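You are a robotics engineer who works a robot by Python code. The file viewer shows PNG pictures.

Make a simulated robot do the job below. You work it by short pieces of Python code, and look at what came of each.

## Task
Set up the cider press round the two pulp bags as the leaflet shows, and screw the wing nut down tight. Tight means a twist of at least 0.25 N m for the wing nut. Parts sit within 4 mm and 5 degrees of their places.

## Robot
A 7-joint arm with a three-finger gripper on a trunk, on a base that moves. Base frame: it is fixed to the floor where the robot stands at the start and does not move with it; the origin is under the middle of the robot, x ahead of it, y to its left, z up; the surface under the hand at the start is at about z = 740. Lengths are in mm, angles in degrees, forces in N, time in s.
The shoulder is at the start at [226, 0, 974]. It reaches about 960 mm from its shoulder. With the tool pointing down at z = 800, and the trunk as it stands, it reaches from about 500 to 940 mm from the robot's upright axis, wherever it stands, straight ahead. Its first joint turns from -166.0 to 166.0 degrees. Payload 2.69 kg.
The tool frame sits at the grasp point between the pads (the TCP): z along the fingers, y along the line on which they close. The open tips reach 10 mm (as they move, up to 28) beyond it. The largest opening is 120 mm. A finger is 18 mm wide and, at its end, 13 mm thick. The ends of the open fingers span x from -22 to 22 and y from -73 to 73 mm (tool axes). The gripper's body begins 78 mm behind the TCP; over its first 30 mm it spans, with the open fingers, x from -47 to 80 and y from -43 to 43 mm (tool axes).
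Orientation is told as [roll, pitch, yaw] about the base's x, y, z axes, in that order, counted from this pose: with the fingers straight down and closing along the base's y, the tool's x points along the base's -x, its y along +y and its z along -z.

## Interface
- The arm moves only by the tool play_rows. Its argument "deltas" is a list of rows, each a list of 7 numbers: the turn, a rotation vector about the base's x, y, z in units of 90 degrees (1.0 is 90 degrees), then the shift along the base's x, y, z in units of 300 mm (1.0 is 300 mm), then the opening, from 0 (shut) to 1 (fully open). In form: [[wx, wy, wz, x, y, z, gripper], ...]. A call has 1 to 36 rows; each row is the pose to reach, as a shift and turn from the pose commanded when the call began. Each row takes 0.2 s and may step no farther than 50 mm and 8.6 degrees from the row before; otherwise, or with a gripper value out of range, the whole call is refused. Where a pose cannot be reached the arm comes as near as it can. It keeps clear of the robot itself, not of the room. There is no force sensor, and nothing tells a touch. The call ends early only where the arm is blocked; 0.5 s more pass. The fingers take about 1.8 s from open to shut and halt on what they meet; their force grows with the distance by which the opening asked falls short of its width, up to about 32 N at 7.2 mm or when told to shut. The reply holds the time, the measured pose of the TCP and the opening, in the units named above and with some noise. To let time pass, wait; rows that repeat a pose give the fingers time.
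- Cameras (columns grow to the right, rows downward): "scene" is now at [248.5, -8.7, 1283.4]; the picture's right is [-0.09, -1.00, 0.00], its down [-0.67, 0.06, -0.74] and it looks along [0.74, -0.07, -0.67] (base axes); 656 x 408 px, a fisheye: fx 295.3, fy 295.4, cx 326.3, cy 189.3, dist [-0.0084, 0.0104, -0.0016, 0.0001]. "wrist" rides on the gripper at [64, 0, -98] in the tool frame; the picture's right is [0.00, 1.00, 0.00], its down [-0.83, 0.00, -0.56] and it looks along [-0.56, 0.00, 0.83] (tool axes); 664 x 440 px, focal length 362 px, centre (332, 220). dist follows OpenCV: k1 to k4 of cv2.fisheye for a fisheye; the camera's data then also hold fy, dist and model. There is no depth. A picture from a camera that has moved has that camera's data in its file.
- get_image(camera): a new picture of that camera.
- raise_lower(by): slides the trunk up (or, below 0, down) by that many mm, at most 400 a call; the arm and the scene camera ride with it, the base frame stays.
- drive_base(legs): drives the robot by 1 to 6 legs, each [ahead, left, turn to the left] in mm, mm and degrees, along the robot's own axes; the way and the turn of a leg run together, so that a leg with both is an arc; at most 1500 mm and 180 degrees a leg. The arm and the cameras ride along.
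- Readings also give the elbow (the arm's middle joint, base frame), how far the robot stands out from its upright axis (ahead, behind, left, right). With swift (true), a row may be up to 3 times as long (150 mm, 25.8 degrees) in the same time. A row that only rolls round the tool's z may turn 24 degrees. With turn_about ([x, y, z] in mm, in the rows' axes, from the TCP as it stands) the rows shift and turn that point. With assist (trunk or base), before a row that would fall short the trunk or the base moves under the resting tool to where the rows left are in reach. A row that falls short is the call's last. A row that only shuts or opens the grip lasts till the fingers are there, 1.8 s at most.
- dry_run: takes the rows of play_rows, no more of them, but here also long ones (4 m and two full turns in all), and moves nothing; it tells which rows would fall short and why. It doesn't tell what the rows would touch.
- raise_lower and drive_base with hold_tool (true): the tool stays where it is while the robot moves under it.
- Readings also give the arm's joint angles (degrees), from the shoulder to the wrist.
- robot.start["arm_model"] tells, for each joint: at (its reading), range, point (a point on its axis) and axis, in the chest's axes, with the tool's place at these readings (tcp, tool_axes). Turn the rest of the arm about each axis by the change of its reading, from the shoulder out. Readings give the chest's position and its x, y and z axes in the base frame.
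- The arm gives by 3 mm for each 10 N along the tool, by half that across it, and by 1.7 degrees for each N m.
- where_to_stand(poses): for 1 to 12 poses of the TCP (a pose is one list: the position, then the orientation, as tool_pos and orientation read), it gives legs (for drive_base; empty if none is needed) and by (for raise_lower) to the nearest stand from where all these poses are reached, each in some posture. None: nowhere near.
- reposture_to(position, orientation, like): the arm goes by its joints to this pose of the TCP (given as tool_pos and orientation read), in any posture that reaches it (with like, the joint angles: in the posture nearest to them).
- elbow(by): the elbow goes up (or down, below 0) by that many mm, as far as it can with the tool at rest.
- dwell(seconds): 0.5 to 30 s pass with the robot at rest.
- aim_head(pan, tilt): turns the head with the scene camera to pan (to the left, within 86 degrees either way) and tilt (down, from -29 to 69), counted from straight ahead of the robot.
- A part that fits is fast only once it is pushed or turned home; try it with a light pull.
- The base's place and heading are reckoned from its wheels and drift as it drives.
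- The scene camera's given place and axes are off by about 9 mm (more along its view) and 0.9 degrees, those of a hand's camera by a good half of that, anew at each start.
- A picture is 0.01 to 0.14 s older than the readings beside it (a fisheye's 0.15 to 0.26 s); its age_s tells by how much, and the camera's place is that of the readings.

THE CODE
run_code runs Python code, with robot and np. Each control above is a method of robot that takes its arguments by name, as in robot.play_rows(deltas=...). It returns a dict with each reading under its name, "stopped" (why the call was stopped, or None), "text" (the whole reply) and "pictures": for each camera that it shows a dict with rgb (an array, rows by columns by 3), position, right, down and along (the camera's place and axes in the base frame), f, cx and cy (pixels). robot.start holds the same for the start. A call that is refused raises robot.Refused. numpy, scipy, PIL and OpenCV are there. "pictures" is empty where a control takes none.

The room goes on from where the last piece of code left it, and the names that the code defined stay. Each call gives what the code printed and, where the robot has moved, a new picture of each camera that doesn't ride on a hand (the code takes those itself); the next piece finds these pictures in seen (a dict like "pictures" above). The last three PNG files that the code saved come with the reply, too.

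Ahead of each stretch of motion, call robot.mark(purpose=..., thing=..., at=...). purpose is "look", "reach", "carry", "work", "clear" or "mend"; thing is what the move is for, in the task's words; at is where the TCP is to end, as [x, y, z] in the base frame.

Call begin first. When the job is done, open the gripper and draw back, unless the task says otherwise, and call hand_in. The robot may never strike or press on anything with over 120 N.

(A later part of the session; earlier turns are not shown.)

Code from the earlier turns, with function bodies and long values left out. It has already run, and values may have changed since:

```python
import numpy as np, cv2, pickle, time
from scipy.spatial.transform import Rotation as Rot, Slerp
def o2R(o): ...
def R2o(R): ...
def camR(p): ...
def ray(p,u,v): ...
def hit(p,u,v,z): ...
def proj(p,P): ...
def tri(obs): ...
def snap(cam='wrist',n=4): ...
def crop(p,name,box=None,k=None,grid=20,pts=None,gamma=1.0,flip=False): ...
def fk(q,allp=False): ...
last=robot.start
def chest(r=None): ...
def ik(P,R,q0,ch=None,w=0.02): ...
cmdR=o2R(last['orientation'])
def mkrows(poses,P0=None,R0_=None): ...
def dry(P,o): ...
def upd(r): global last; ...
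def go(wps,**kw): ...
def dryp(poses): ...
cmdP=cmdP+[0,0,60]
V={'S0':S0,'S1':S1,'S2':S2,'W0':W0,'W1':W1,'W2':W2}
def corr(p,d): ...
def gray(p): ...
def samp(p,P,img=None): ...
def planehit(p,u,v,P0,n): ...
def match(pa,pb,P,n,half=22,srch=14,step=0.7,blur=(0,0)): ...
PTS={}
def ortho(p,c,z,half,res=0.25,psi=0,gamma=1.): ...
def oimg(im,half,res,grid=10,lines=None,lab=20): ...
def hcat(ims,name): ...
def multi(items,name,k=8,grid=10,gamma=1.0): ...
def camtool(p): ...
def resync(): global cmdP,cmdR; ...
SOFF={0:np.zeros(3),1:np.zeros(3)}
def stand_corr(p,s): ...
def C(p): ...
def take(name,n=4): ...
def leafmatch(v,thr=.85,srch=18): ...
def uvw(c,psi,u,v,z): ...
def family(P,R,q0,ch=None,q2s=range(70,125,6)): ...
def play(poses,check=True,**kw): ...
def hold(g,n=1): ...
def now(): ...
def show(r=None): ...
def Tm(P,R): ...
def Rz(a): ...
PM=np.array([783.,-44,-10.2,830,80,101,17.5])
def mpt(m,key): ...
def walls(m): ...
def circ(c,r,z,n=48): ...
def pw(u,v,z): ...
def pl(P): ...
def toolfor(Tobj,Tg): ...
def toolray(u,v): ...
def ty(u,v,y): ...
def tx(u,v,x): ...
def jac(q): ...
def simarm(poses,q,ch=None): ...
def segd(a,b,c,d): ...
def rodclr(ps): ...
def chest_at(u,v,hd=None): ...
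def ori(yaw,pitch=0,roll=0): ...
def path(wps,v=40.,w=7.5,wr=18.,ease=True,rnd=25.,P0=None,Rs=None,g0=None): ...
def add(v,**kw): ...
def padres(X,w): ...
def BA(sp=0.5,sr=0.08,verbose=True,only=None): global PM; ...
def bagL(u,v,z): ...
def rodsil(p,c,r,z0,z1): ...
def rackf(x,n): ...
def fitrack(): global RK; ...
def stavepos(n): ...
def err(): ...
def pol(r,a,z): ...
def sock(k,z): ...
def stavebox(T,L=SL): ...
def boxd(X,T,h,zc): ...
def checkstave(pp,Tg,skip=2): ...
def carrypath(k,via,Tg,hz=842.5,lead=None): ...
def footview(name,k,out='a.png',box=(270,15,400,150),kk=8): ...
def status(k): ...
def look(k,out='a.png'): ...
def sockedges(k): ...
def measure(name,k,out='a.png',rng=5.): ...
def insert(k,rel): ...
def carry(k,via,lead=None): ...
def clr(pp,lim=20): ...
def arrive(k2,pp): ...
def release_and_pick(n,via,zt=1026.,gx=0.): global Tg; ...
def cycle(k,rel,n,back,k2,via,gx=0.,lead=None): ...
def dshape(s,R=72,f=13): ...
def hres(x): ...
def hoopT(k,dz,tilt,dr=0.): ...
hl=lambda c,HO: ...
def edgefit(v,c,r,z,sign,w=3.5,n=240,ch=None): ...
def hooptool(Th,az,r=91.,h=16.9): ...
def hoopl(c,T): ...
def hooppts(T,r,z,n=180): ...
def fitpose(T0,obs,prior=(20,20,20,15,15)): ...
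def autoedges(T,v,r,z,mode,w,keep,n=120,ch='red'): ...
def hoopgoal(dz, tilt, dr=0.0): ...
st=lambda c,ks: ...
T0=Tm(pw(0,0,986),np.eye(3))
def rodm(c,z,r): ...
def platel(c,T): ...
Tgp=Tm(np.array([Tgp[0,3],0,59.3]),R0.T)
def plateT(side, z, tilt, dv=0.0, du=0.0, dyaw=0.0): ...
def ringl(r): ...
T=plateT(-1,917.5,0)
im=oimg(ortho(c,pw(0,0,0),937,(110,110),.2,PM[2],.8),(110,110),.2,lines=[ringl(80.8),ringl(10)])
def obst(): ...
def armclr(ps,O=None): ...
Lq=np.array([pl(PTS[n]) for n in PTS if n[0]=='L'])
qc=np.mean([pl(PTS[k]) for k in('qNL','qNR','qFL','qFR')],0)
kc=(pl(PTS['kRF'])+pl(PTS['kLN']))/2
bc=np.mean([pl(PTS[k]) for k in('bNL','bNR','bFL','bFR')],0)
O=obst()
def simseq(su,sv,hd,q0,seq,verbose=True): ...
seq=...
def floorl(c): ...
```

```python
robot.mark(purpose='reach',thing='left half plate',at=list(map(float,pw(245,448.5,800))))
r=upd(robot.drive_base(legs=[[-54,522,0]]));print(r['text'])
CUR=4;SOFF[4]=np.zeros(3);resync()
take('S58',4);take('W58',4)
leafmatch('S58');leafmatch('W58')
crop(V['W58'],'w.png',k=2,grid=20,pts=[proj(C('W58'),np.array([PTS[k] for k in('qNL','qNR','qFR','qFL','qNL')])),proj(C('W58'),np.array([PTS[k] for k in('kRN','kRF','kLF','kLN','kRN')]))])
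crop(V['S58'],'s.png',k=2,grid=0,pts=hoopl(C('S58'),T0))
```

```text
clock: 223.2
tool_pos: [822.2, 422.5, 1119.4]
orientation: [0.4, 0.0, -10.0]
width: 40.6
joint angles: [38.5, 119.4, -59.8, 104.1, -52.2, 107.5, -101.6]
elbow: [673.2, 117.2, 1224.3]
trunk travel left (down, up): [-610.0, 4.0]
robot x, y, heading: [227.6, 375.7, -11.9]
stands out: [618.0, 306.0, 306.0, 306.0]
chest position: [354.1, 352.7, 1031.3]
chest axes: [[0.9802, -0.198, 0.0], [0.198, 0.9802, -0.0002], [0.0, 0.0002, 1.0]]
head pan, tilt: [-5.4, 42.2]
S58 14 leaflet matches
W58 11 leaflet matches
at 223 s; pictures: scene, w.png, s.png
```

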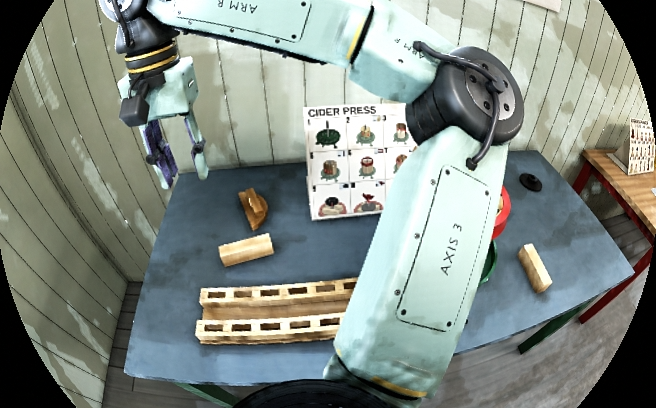

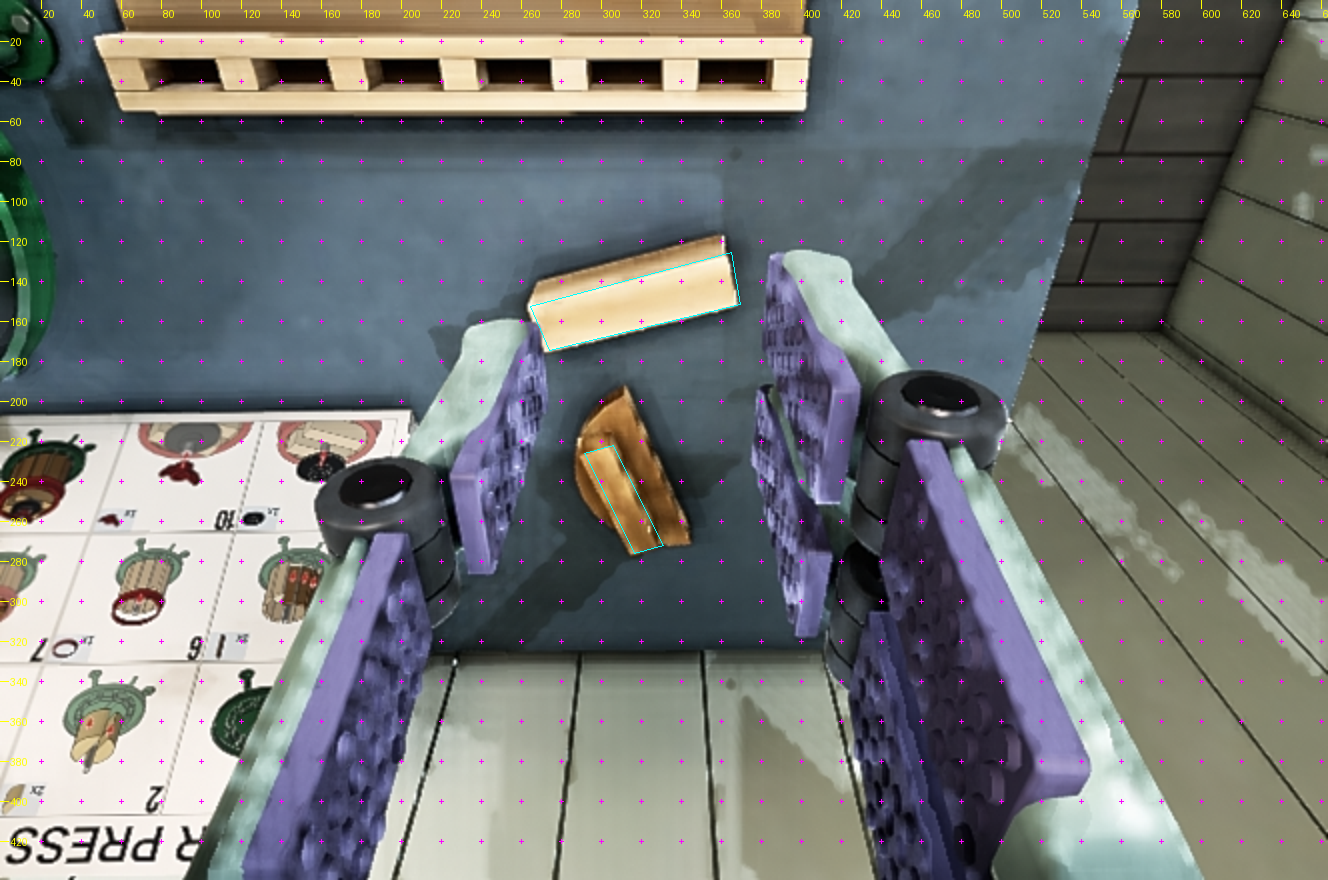

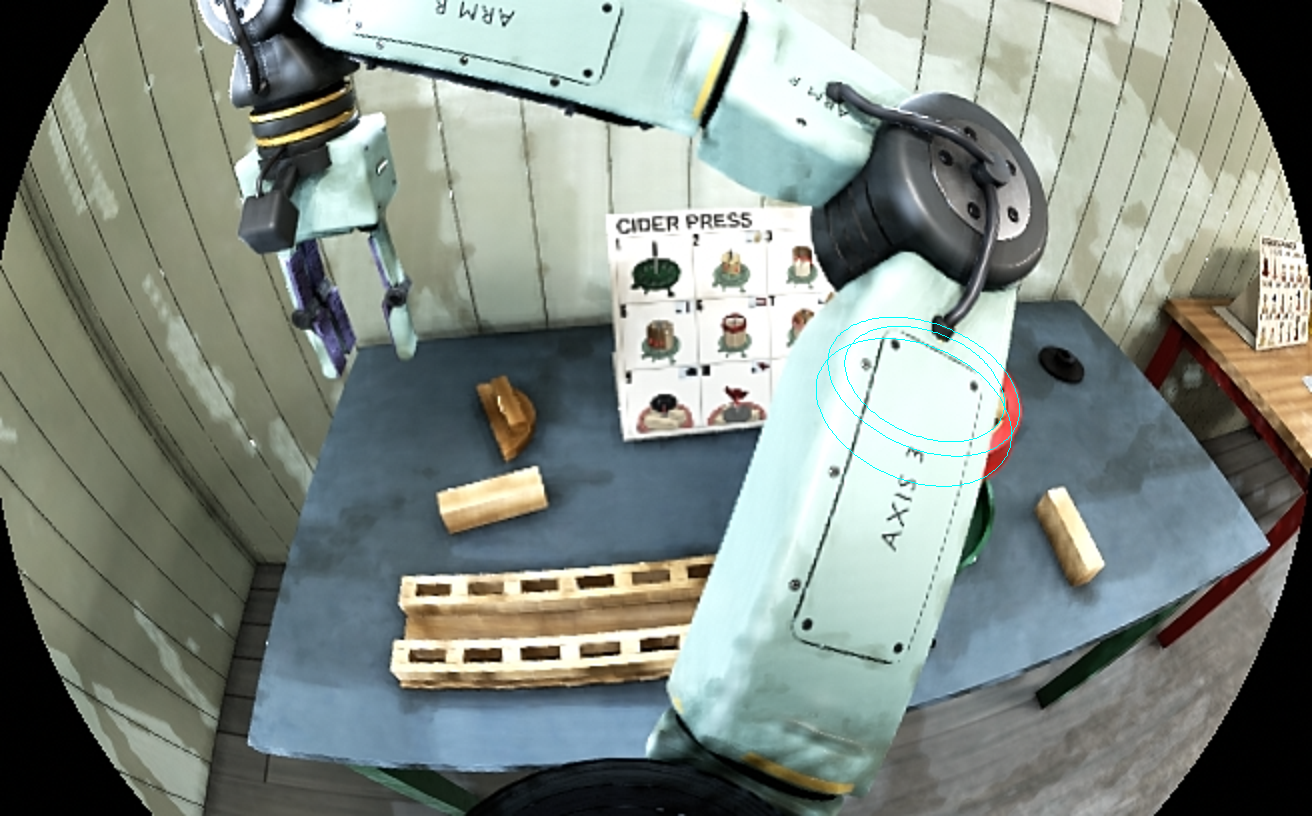

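```python
multi([(V['W58'],(255,105,385,185),None,8),(V['W58'],(275,185,355,285),None,7)],'a.png',gamma=.9)
```

```text
at 223 s; pictures: a.png
```

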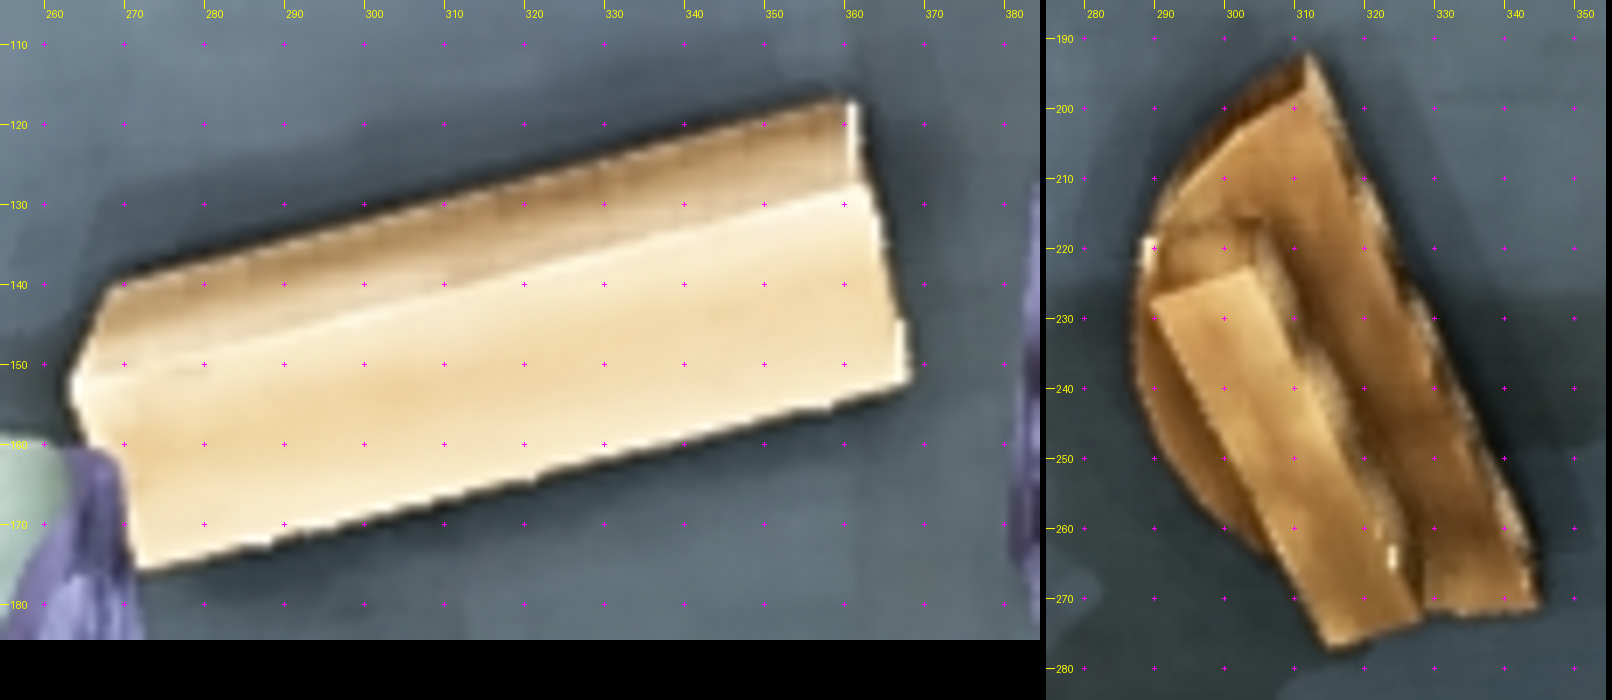

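```python
add('W58',kRN=(262.8,152),kRF=(271.7,176),kLN=(363.2,127),kLF=(368.3,152),qNR=(289.3,227.5),qNL=(304,222.5),qFR=(314.8,277.3),qFL=(328.5,273),qFT=(344.8,271.3),qNT=(312.3,196.5))
BA(sp=.6,sr=.09,only=['W58','S58'])
T0=Tm(pw(0,0,985),np.eye(3));O=obst()
print({k:np.round(pl(v),1).tolist() for k,v in PTS.items() if k[0] in 'qk'})
qc=np.mean([pl(PTS[k]) for k in('qNL','qNR','qFL','qFR')],0);d=pl(PTS['qFT'])-pl(PTS['qNT']);print(qc,np.degrees(np.arctan2(d[1],d[0])))
def clr2(pp,lim=20):
    o=simarm(pp,last['joint angles']);O=obst();d=[armclr(x[2],O) for x in o];i=int(np.argmin(d))
    print('rows',len(pp),'end q',o[-1][0],'err %.1f'%max(x[1] for x in o),'clr %.0f'%d[i],'elbow',pl(o[i][2][3]))
    if d[i]<lim: raise RuntimeError('arm near the press')
pp=path([(pw(215,445,930),ori(19.7),60/120),(pw(qc[0],qc[1],855),ori(19.7),60/120,25),(pw(qc[0],qc[1],800),None,None)],v=42,rnd=40)
clr2(pp);print(dryp(pp))
```

```text
W [2.01, -1.66, 1.83, 0.12, 0.18, 0.1] [0.24, 0.62, 0.87, 0.05, 0.05, 0.05]
S [5.74, 2.41, 3.63, 0.67, -0.39, 0.09] [0.97, 1.54, 0.97, 0.11, 0.08, 0.06]
{0: [-0.1, -3.59, -0.31], 1: [0.94, -8.2, -0.48], 2: [-2.45, -0.64, -0.35], 3: [-1.94, -1.91, -0.31], 4: [0.0, 0.0, 0.0]} [1.2, 1.06, 0.12, 1.32, 1.07, 0.13, 1.07, 0.95, 0.11, 1.47, 1.32, 0.14]
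PM [776.48, -54.26, -9.97, 835.38, 77.96, 98.24, 17.27] [1.09, 0.99, 0.13, 1.08, 0.12, 0.14, 0.04]
S58  n14 rms 0.07 max 0.18 L19 [-0.04, 0.02, -0.07, -0.01, -0.01, -0.01]
W58  n21 rms 0.20 max 0.68 qNR [-0.03, -0.11, 0.3, 0.02, 0.03, 0.01]
{'kRF': [114.7, 402.6, 784.4], 'qNL': [192.3, 441.9, 781.5], 'qNR': [200.2, 420.0, 780.0], 'qFL': [289.4, 477.3, 781.2], 'qFR': [298.7, 454.5, 780.5], 'qNT': [161.9, 453.4, 758.4], 'qFT': [305.3, 504.7, 759.8], 'kLN': [48.3, 520.3, 785.2], 'kLF': [81.8, 528.7, 785.0], 'kRN': [81.5, 394.5, 785.2]}
[245.1 448.4 780.8] 19.6706881556723
rows 14 end q [  20.3   90.8  -90.6   65.6  -89.    89.8 -155.9] err 0.0 clr 49 elbow [ -39.   224.6 1036.2]
every row is in reach
at 223 s; pictures: scene
```

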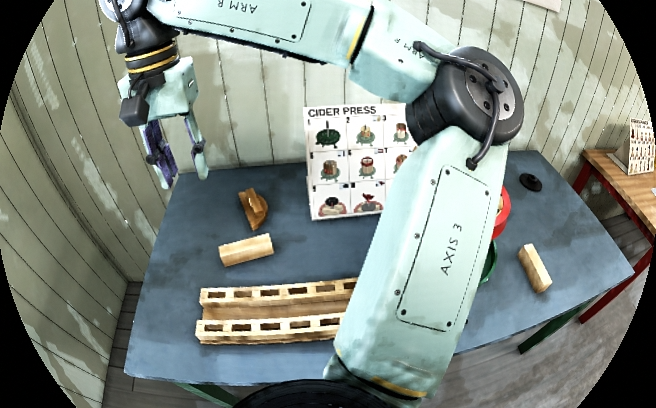

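```python
robot.mark(purpose='reach',thing='left half plate',at=list(map(float,pw(qc[0],qc[1],800))))
pp=path([(pw(215,445,930),ori(19.7),60/120),(pw(qc[0],qc[1],855),ori(19.7),60/120,25)],v=42,rnd=40)
clr2(pp);r=play(pp);show(r);print(pl(r['elbow']))
take('W59',4)
c=C('W59');pcn=pw(qc[0],qc[1],0)
im1=oimg(ortho(c,pcn,781.5,(85,50),.16,PM[2]+19.7,.8),(85,50),.16)
im2=oimg(ortho(c,pcn,760,(85,50),.16,PM[2]+19.7,.8),(85,50),.16)
hcat([im1,im2],'b.png')
```

```text
rows 13 end q [  20.    95.   -88.    64.7  -86.4   93.9 -156.2] err 0.1 clr 65 elbow [ -39.8  227.1 1063.7]
t 226.3 w 59.5 q [19.8, 94.7, -88.1, 64.8, -86.5, 94.0, -156.0] chest z 1031.3 stop None
   cmd [1095.6  344.9  855. ] [0.  0.  9.7] | cam-cmd [-3.3 -0.4 -0.2] [-0.08, 0.19, 0.23] | read-cmd [-1.2  1.3 -1.5]
[ -39.   226.3 1066.4]
at 226 s; pictures: scene, b.png
```

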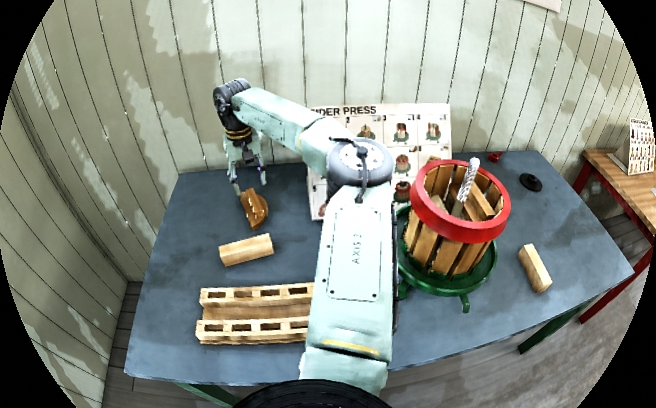

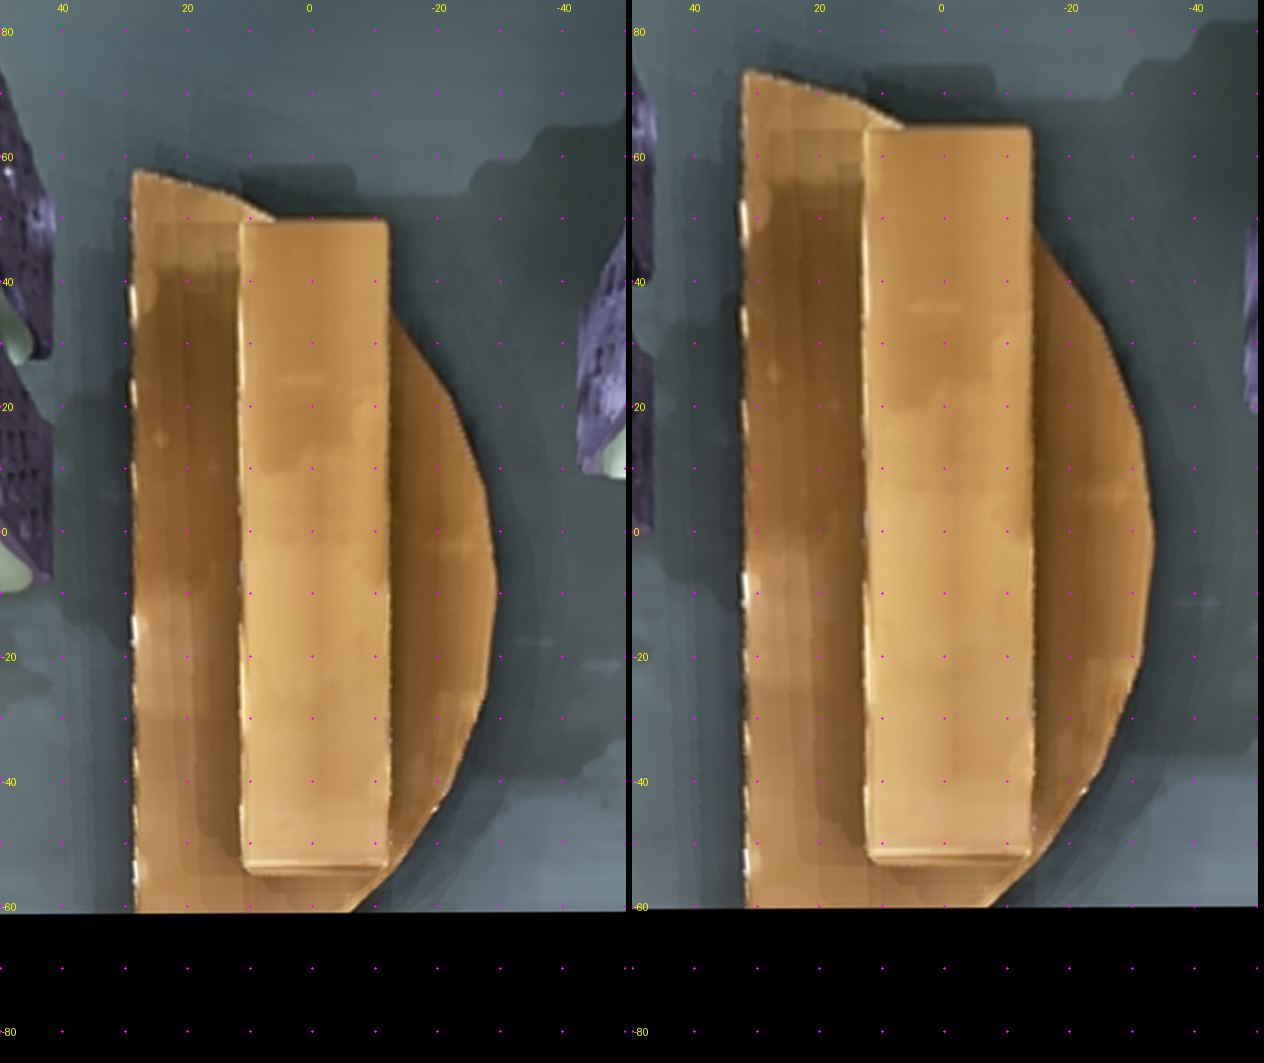

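```python
cmdP=cmdP-np.array([1.9,-.8,.2]);cmdR=Rot.from_rotvec(np.radians([-.22,.05,0])).as_matrix()@cmdR
Pc,Rc=camtool(V['W59'])
ctr=pw(qc[0],qc[1],0)+Rz(PM[2]+19.7)@[-1.8,-.3,0]
goal=cmdP+(ctr+[0,0,799.6]-Pc);print(goal,Pc-cmdP)
robot.mark(purpose='reach',thing='left half plate',at=list(map(float,goal)))
pp=path([(goal,ori(19.6),40/120)],v=16);clr2(pp)
r=play(pp+[(goal,ori(19.6),0)]);show(r)
take('W60',4);take('S60',4)
Tq=Tm(*camtool(V['W60']))@Tgp
crop(V['W60'],'w.png',k=2,grid=0,pts=platel(C('W60'),Tq))
crop(V['S60'],'s.png',(380,130,560,330),k=5,grid=0,pts=hoopl(C('S60'),T0)+platel(C('S60'),plateT(-1,917.5,0)))
```

```text
[1095.3  345.5  799.6] [-1.4 -1.2 -0. ]
rows 5 end q [  20.3   90.7  -90.5   65.7  -89.1   89.8 -155.7] err 0.1 clr 49 elbow [ -39.   224.6 1035.7]
t 228.4 w 24.0 q [20.4, 90.6, -90.7, 65.8, -89.2, 89.2, -155.4] chest z 1031.3 stop None
   cmd [1095.3  345.5  799.6] [0.  0.  9.6] | cam-cmd [ 0.4 -1.3 -0.8] [0.24, -0.34, -0.09] | read-cmd [ 1.3 -1.  -1.9]
at 228 s; pictures: scene, w.png, s.png
```

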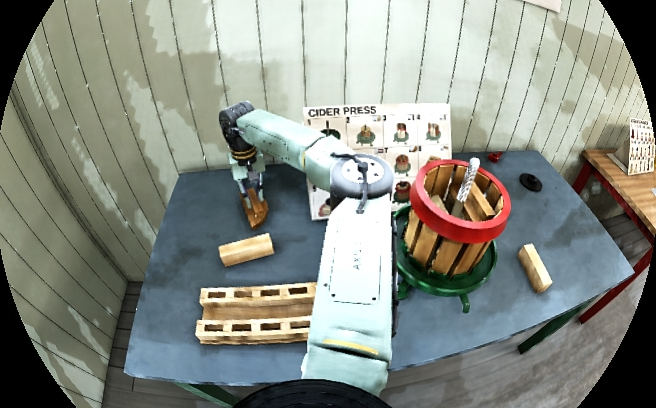

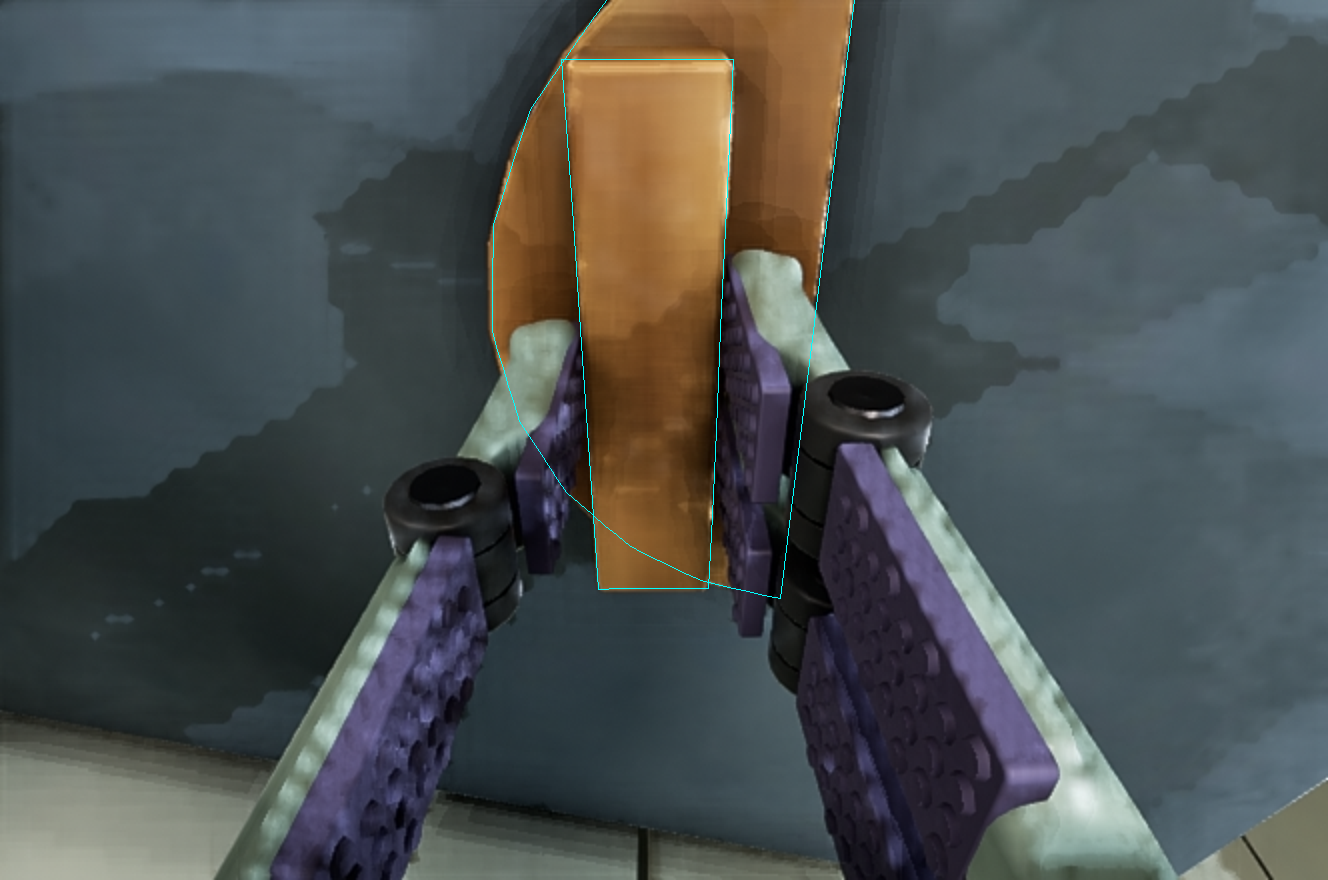

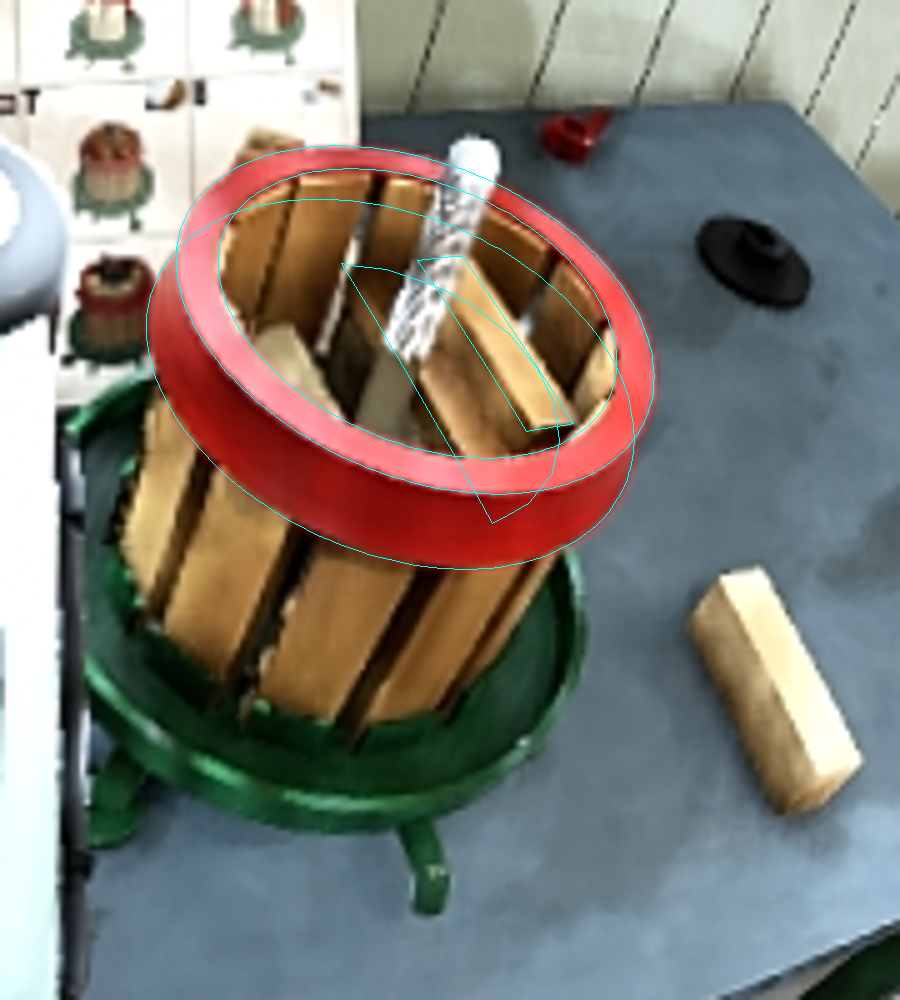

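```python
Tgq=Tgp.copy();Tgq[0,3]=0.4
Pa,Ra=toolfor(plateT(1,998,3.5,2.5),Tgq);print(Pa,R2o(Ra),pl(Pa))
Pf,Rf=toolfor(plateT(1,917.5,3.5),Tgq)
robot.mark(purpose='carry',thing='left half plate',at=list(map(float,Pf)))
pp=path([(cmdP+[0,0,30],None,0,20),(pw(225,432,915),ori(-8),0),(pw(115,345,1050),ori(-85),0),(pw(12,135,1072),ori(-172),0),(pw(0,85,1066),Ra,0,25),(Pa,Ra,0,14)],v=40,w=8.2,wr=8.2,rnd=35)
clr2(pp);r=play(pp);show(r)
take('W61',4);take('S61',4)
c=C('W61');T=Tm(*camtool(V['W61']))@Tgq;print(pl(T[:3,3]))
crop(V['W61'],'w.png',k=2,grid=0,pts=platel(c,T)+hoopl(c,T0)[:2]+list(rodsil(c,pw(0,0,0)[:2],10,920,1052)))
im=oimg(ortho(c,pw(0,0,0),985,(110,110),.2,PM[2],.9),(110,110),.2,lines=[ringl(84.1),ringl(100.8)]);im.save('a.png')
```

```text
[ 784.9   -3.8 1059.2] [  3.5   0.  170. ] [  -0.4   51.2 1059.2]
rows 31 end q [ 88.6 121.  -76.7  95.9 -60.9  99.   11.5] err 0.0 clr 52 elbow [ -39.1  224.7 1041.1]
Traceback (most recent call last):
  File "code113", line 6, in <module>
    clr2(pp);r=play(pp);show(r)
               ~~~~^^^^
  File "code21", line 10, in play
    if 'every row is in reach' not in t: raise RuntimeError('dry run: '+t)
                                         ^^^^^^^^^^^^^^^^^^^^^^^^^^^^^^^^^
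RuntimeError: dry run: would fall short: row 25, 26, 27, 28, 29, 30, 31 (row 25: joint 6, 7 at its end (1 is at the shoulder); short by 12.0 mm and 165.0 degrees; another posture of the arm reaches the last pose; with assist the robot looks for a place from which the rows are in reach)
at 228 s; pictures: scene
```

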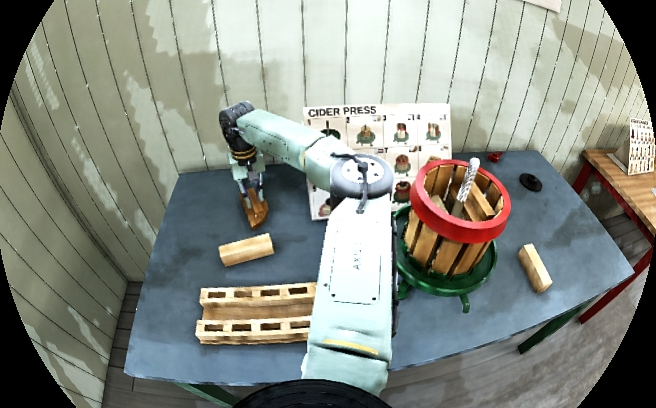

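```python
def mkrows(poses):
    rows=[];prev=np.zeros(3)
    for P,R,g in poses:
        rv=Rot.from_matrix(R@cmdR.T).as_rotvec();a=np.linalg.norm(rv)
        ax=rv/a if a>1e-9 else (prev/np.linalg.norm(prev) if np.linalg.norm(prev)>1e-9 else np.array([0,0,1.]))
        rv=min([ax*(a+2*np.pi*k) for k in(-1,0,1)],key=lambda x:np.linalg.norm(x-prev));prev=rv
        rows.append([float(x) for x in np.r_[rv/(np.pi/2),(np.array(P)-cmdP)/300,np.clip(g,0,1)]])
    return rows
print(np.round(mkrows(pp)[-9:],3));print(dryp(pp))
```

```text
[[-0.  -0.  -1.9 -0.8 -0.7  0.9  0. ]
 [-0.  -0.  -2.  -0.9 -0.8  0.9  0. ]
 [-0.  -0.  -2.1 -0.9 -0.9  0.9  0. ]
 [-0.  -0.  -2.2 -1.  -0.9  0.9  0. ]
 [-0.  -0.  -2.2 -1.  -1.   0.9  0. ]
 [-0.  -0.1 -2.2 -1.  -1.1  0.9  0. ]
 [-0.  -0.1 -2.2 -1.  -1.1  0.9  0. ]
 [-0.  -0.1 -2.2 -1.  -1.2  0.9  0. ]
 [-0.  -0.1 -2.2 -1.  -1.2  0.9  0. ]]
every row is in reach
at 228 s; pictures: scene
```

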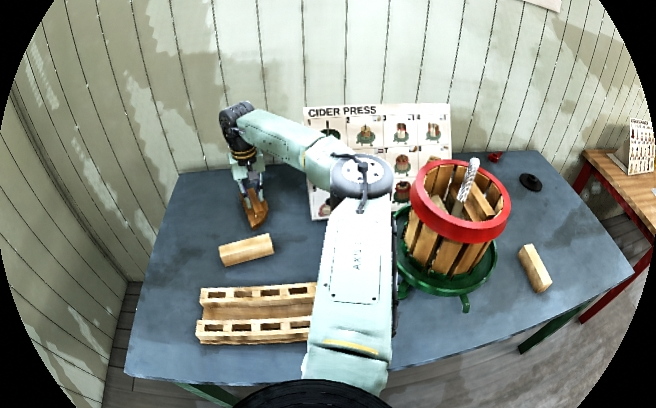

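```python
robot.mark(purpose='carry',thing='left half plate',at=list(map(float,Pf)))
r=play(pp);show(r)
take('W61',4);take('S61',4)
c=C('W61');T=Tm(*camtool(V['W61']))@Tgq;print(pl(T[:3,3]))
crop(V['W61'],'w.png',k=2,grid=0,pts=platel(c,T)+hoopl(c,T0)[:2]+list(rodsil(c,pw(0,0,0)[:2],10,920,1052)))
im=oimg(ortho(c,pw(0,0,0),985,(110,110),.2,PM[2],.9),(110,110),.2,lines=[ringl(84.1),ringl(100.8)]);im.save('a.png')
```

```text
t 235.0 w 24.0 q [85.0, 112.3, -70.4, 95.7, -68.4, 107.2, 15.7] chest z 1031.1 stop None
   cmd [ 784.9   -3.8 1059.2] [  3.5   0.  170. ] | cam-cmd [ 2.2 -0.7 -1.6] [0.01, 0.37, 0.27] | read-cmd [ 3.5 -0.2 -1.9]
[  2.   47.2 998.4]
at 235 s; pictures: scene, w.png, a.png
```

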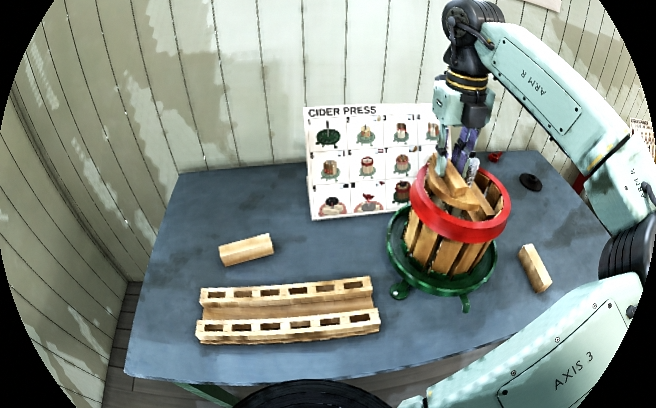

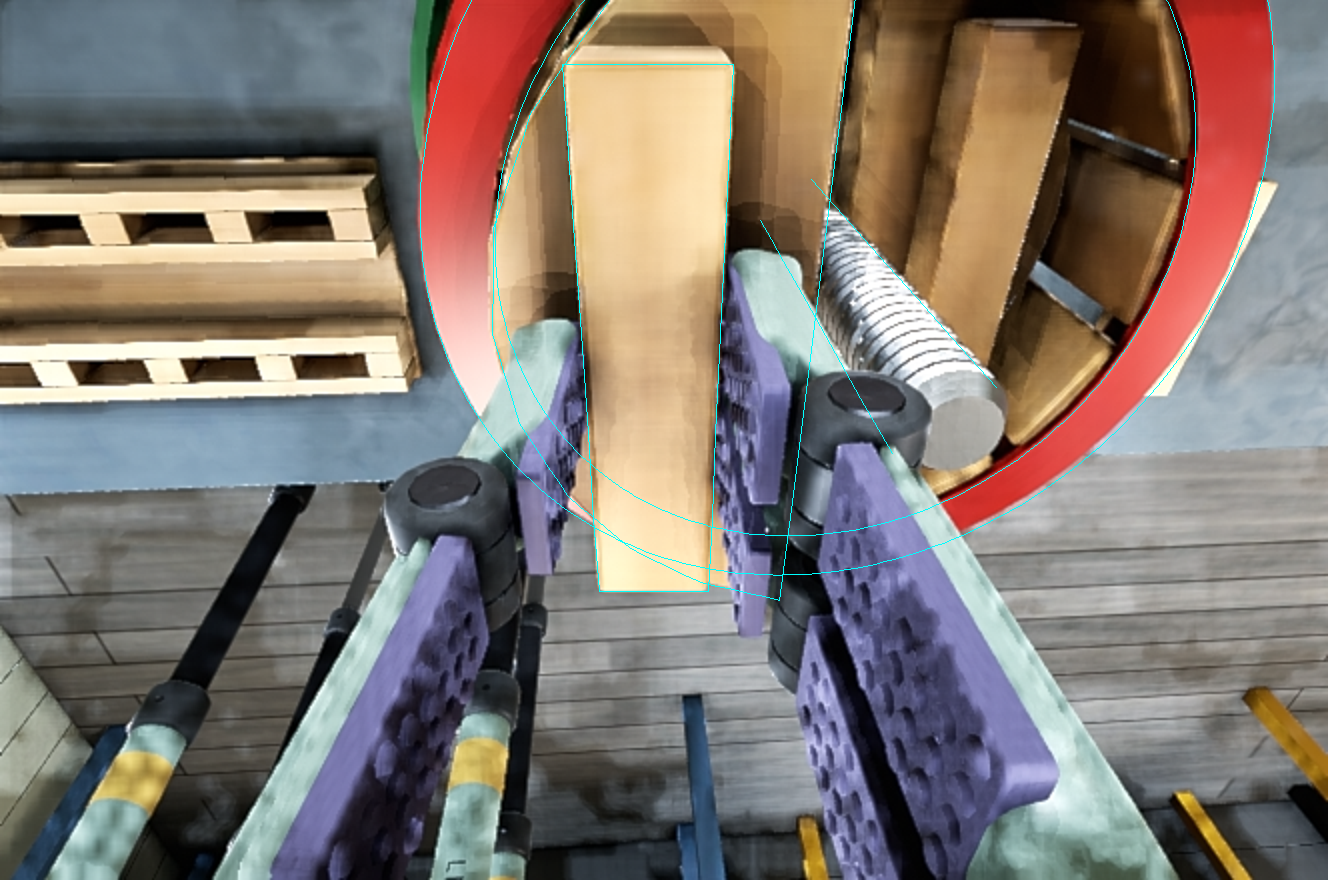

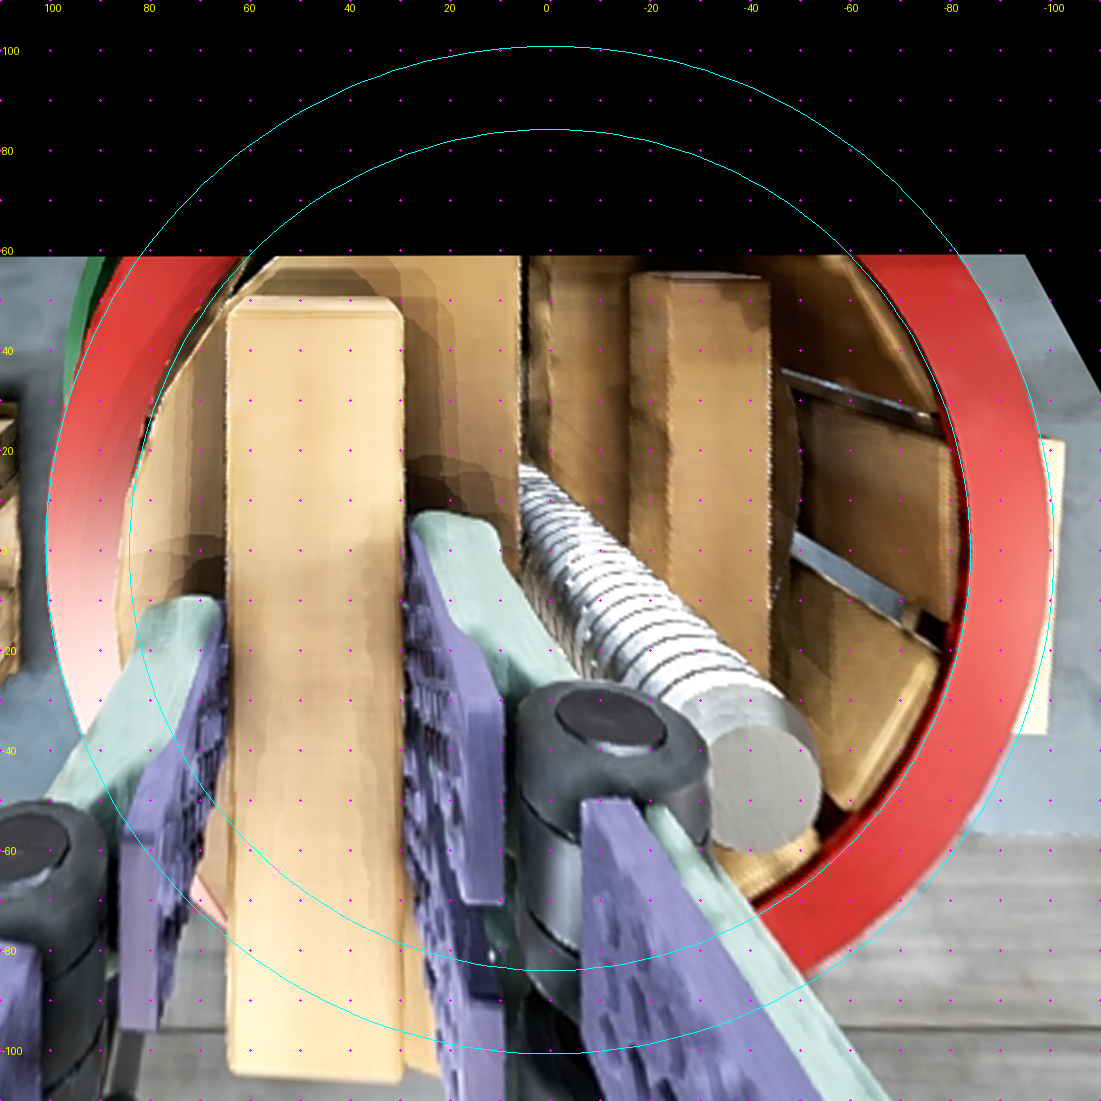

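```python
d=Rz(PM[2])@[-1.7,-1.7,0]
P1=cmdP+d+[0,0,-8];P3=cmdP+d+[0,0,-79.5]
robot.mark(purpose='carry',thing='left half plate',at=list(map(float,P3)))
pp=path([(P1,None,0,6),(P1+[0,0,-15],None,0,7),(P3+[0,0,9],None,0,12),(P3,None,0,3.5)],v=10,rnd=4)
clr2(pp);r=play(pp);show(r)
take('W62',4)
c=C('W62');T=Tm(*camtool(V['W62']))@Tgq;print(pl(T[:3,3]))
crop(V['W62'],'w.png',k=2,grid=0,pts=platel(c,T)+hoopl(c,T0)[:2]+list(rodsil(c,pw(0,0,0)[:2],10,920,1052)))
```

```text
rows 12 end q [ 87.7 106.4 -75.2 103.8 -73.6 100.9  18. ] err 0.1 clr 93 elbow [-346.9  -17.1 1141.5]
t 237.5 w 24.0 q [87.3, 106.4, -75.7, 103.8, -73.9, 100.5, 18.1] chest z 1031.1 stop None
   cmd [783.   -5.2 979.7] [  3.5   0.  170. ] | cam-cmd [ 1.7 -1.3 -2.1] [-0.18, 0.08, 0.25] | read-cmd [ 2.8  0.2 -1.9]
[  0.2  44.6 918.4]
at 238 s; pictures: scene, w.png
```

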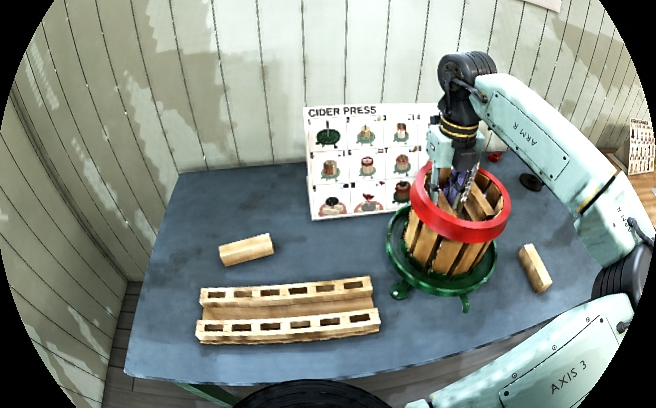

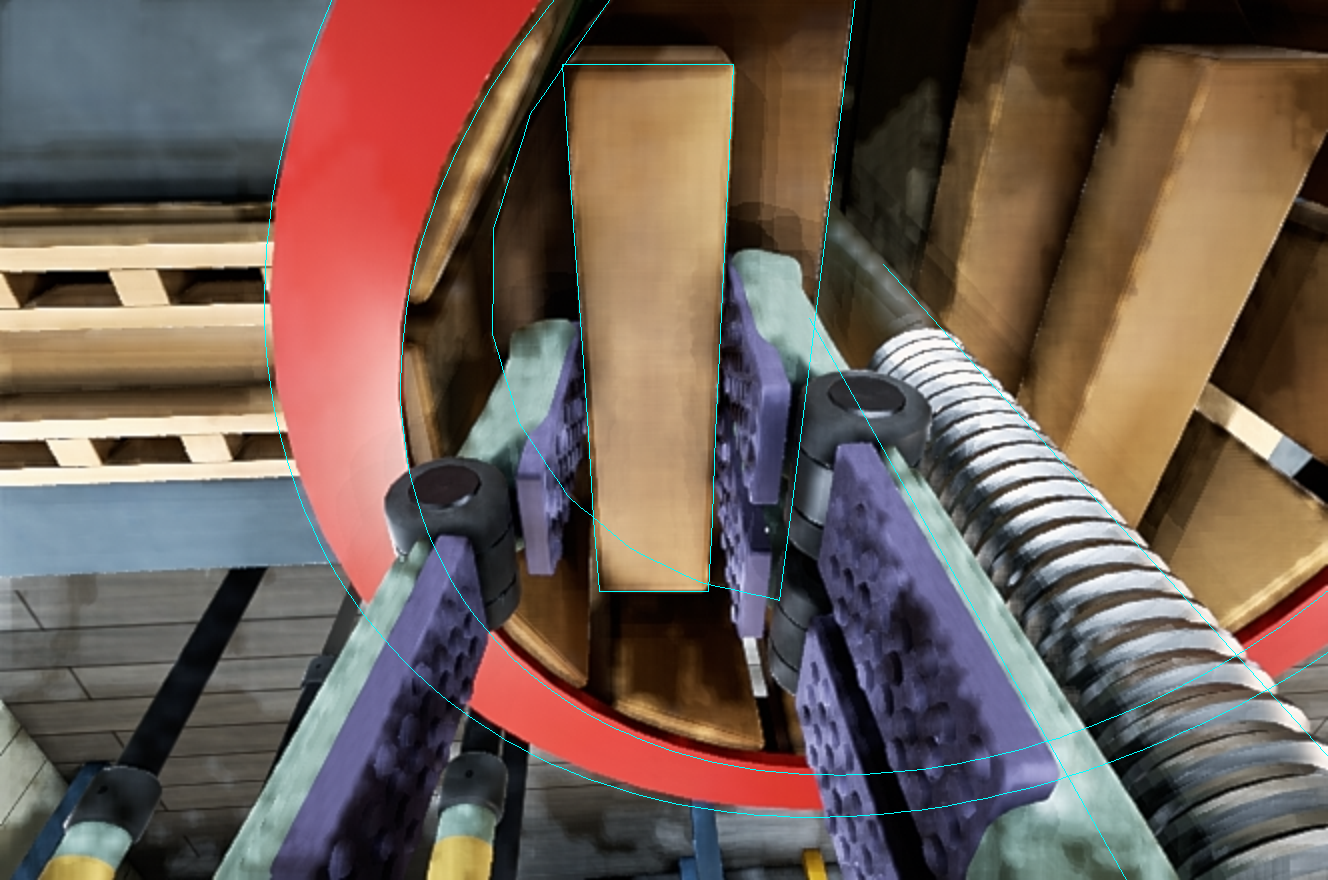

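```python
up=-cmdR[:,2];Pn=cmdP+[0,0,-.5]
robot.mark(purpose='clear',thing='left half plate',at=list(map(float,Pn+up*75)))
pp=[(Pn,cmdR.copy(),29/120),(Pn,cmdR.copy(),29/120)]
pp+=path([(Pn+up*14,None,29/120,7),(Pn+up*45,None,29/120,20),(Pn+up*85,None,34/120)],v=30,P0=Pn,g0=29/120,rnd=5)
clr2(pp);r=play(pp);show(r)
take('W63',4);take('S63',4)
c=C('W63')
crop(V['W63'],'w.png',k=2,grid=0,pts=platel(c,plateT(1,917,0))+platel(c,plateT(-1,917,0))+hoopl(c,T0)[:2]+list(rodsil(c,pw(0,0,0)[:2],10,920,1052)))
crop(V['S63'],'s.png',(380,110,560,310),k=5,grid=0,pts=hoopl(C('S63'),T0)[:2]+platel(C('S63'),plateT(-1,917,0))[1:]+platel(C('S63'),plateT(1,917,0))[1:])
```

```text
rows 9 end q [ 85.7 112.8 -69.3  96.1 -67.5 107.4  15.9] err 0.1 clr 93 elbow [-347.2  -16.9 1142. ]
t 239.9 w 33.6 q [85.6, 112.8, -69.7, 96.3, -67.7, 107.0, 16.1] chest z 1031.1 stop None
   cmd [ 783.9   -0.1 1064. ] [  3.5   0.  170. ] | cam-cmd [ 1.  -0.2 -1.1] [-0.11, 0.03, 0.2] | read-cmd [ 1.2  1.7 -1.3]
at 240 s; pictures: scene, w.png, s.png
```

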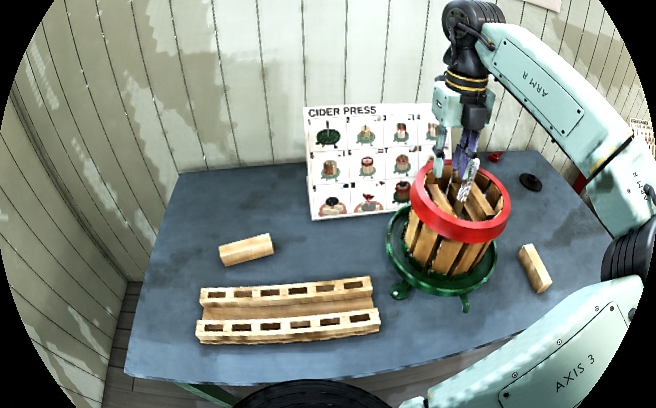

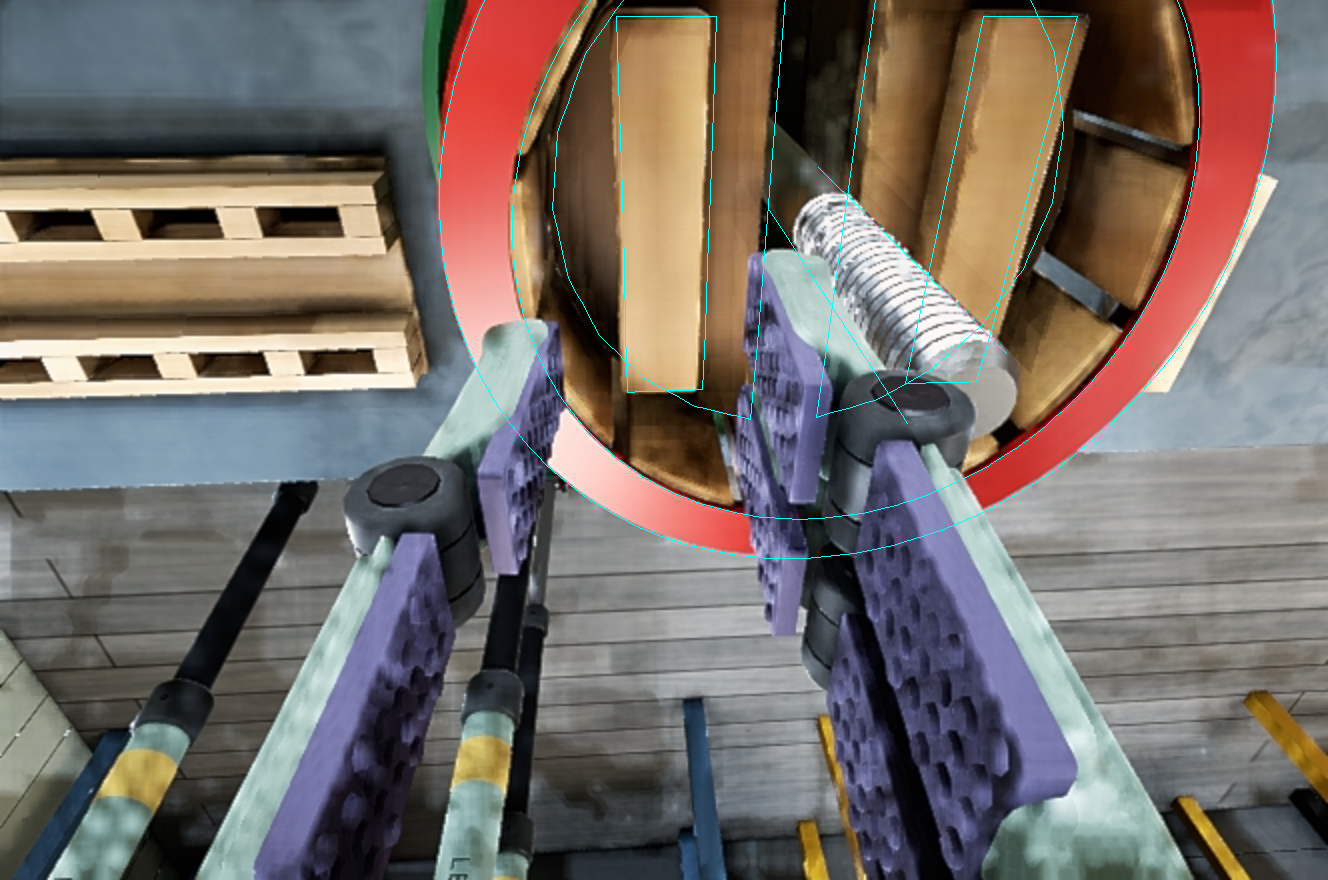

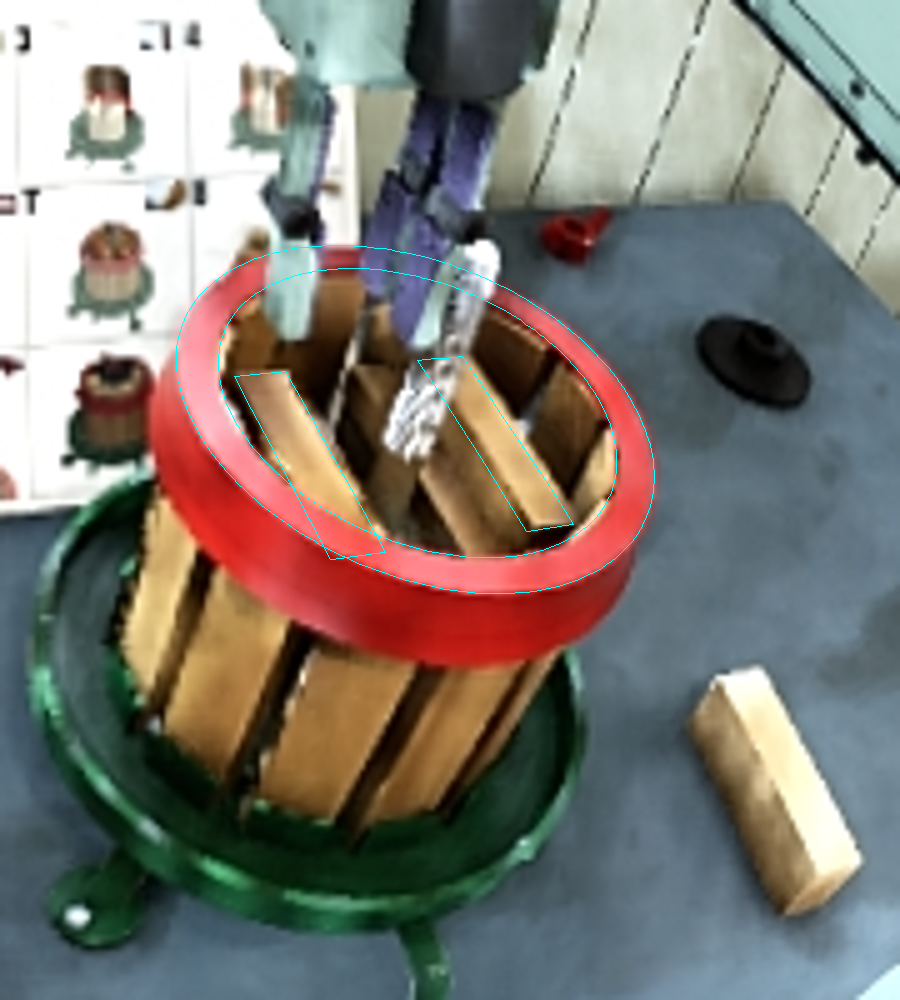

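```python
def rect(uc,vc,hw=17.2,hl=65.1): return np.array([[uc-hw,vc-hl],[uc+hw,vc-hl],[uc+hw,vc+hl],[uc-hw,vc+hl],[uc-hw,vc-hl]])
def stl(r=80.8,hw=17.3):
    L=[]
    for k in range(12):
        a=np.radians(30*k);e=np.array([np.cos(a),np.sin(a)]);t=np.array([-e[1],e[0]]);L.append(np.array([r*e-hw*t,r*e+hw*t]))
    return L
for v,n in(('W63','a.png'),('W57','b.png')):
    oimg(ortho(C(v),pw(0,0,0),980,(100,100),.18,PM[2],.8),(100,100),.18,lines=stl()+[rect(28.7,0),rect(-28.7,0),ringl(10)]).save(n)
oimg(ortho(C('W63'),pw(0,0,0),958,(100,100),.18,PM[2],.7),(100,100),.18,lines=[rect(0,45,51.5,12),rect(0,-45,51.5,12),ringl(10)]).save('c.png')
```

```text
at 240 s; pictures: a.png, b.png, c.png
```

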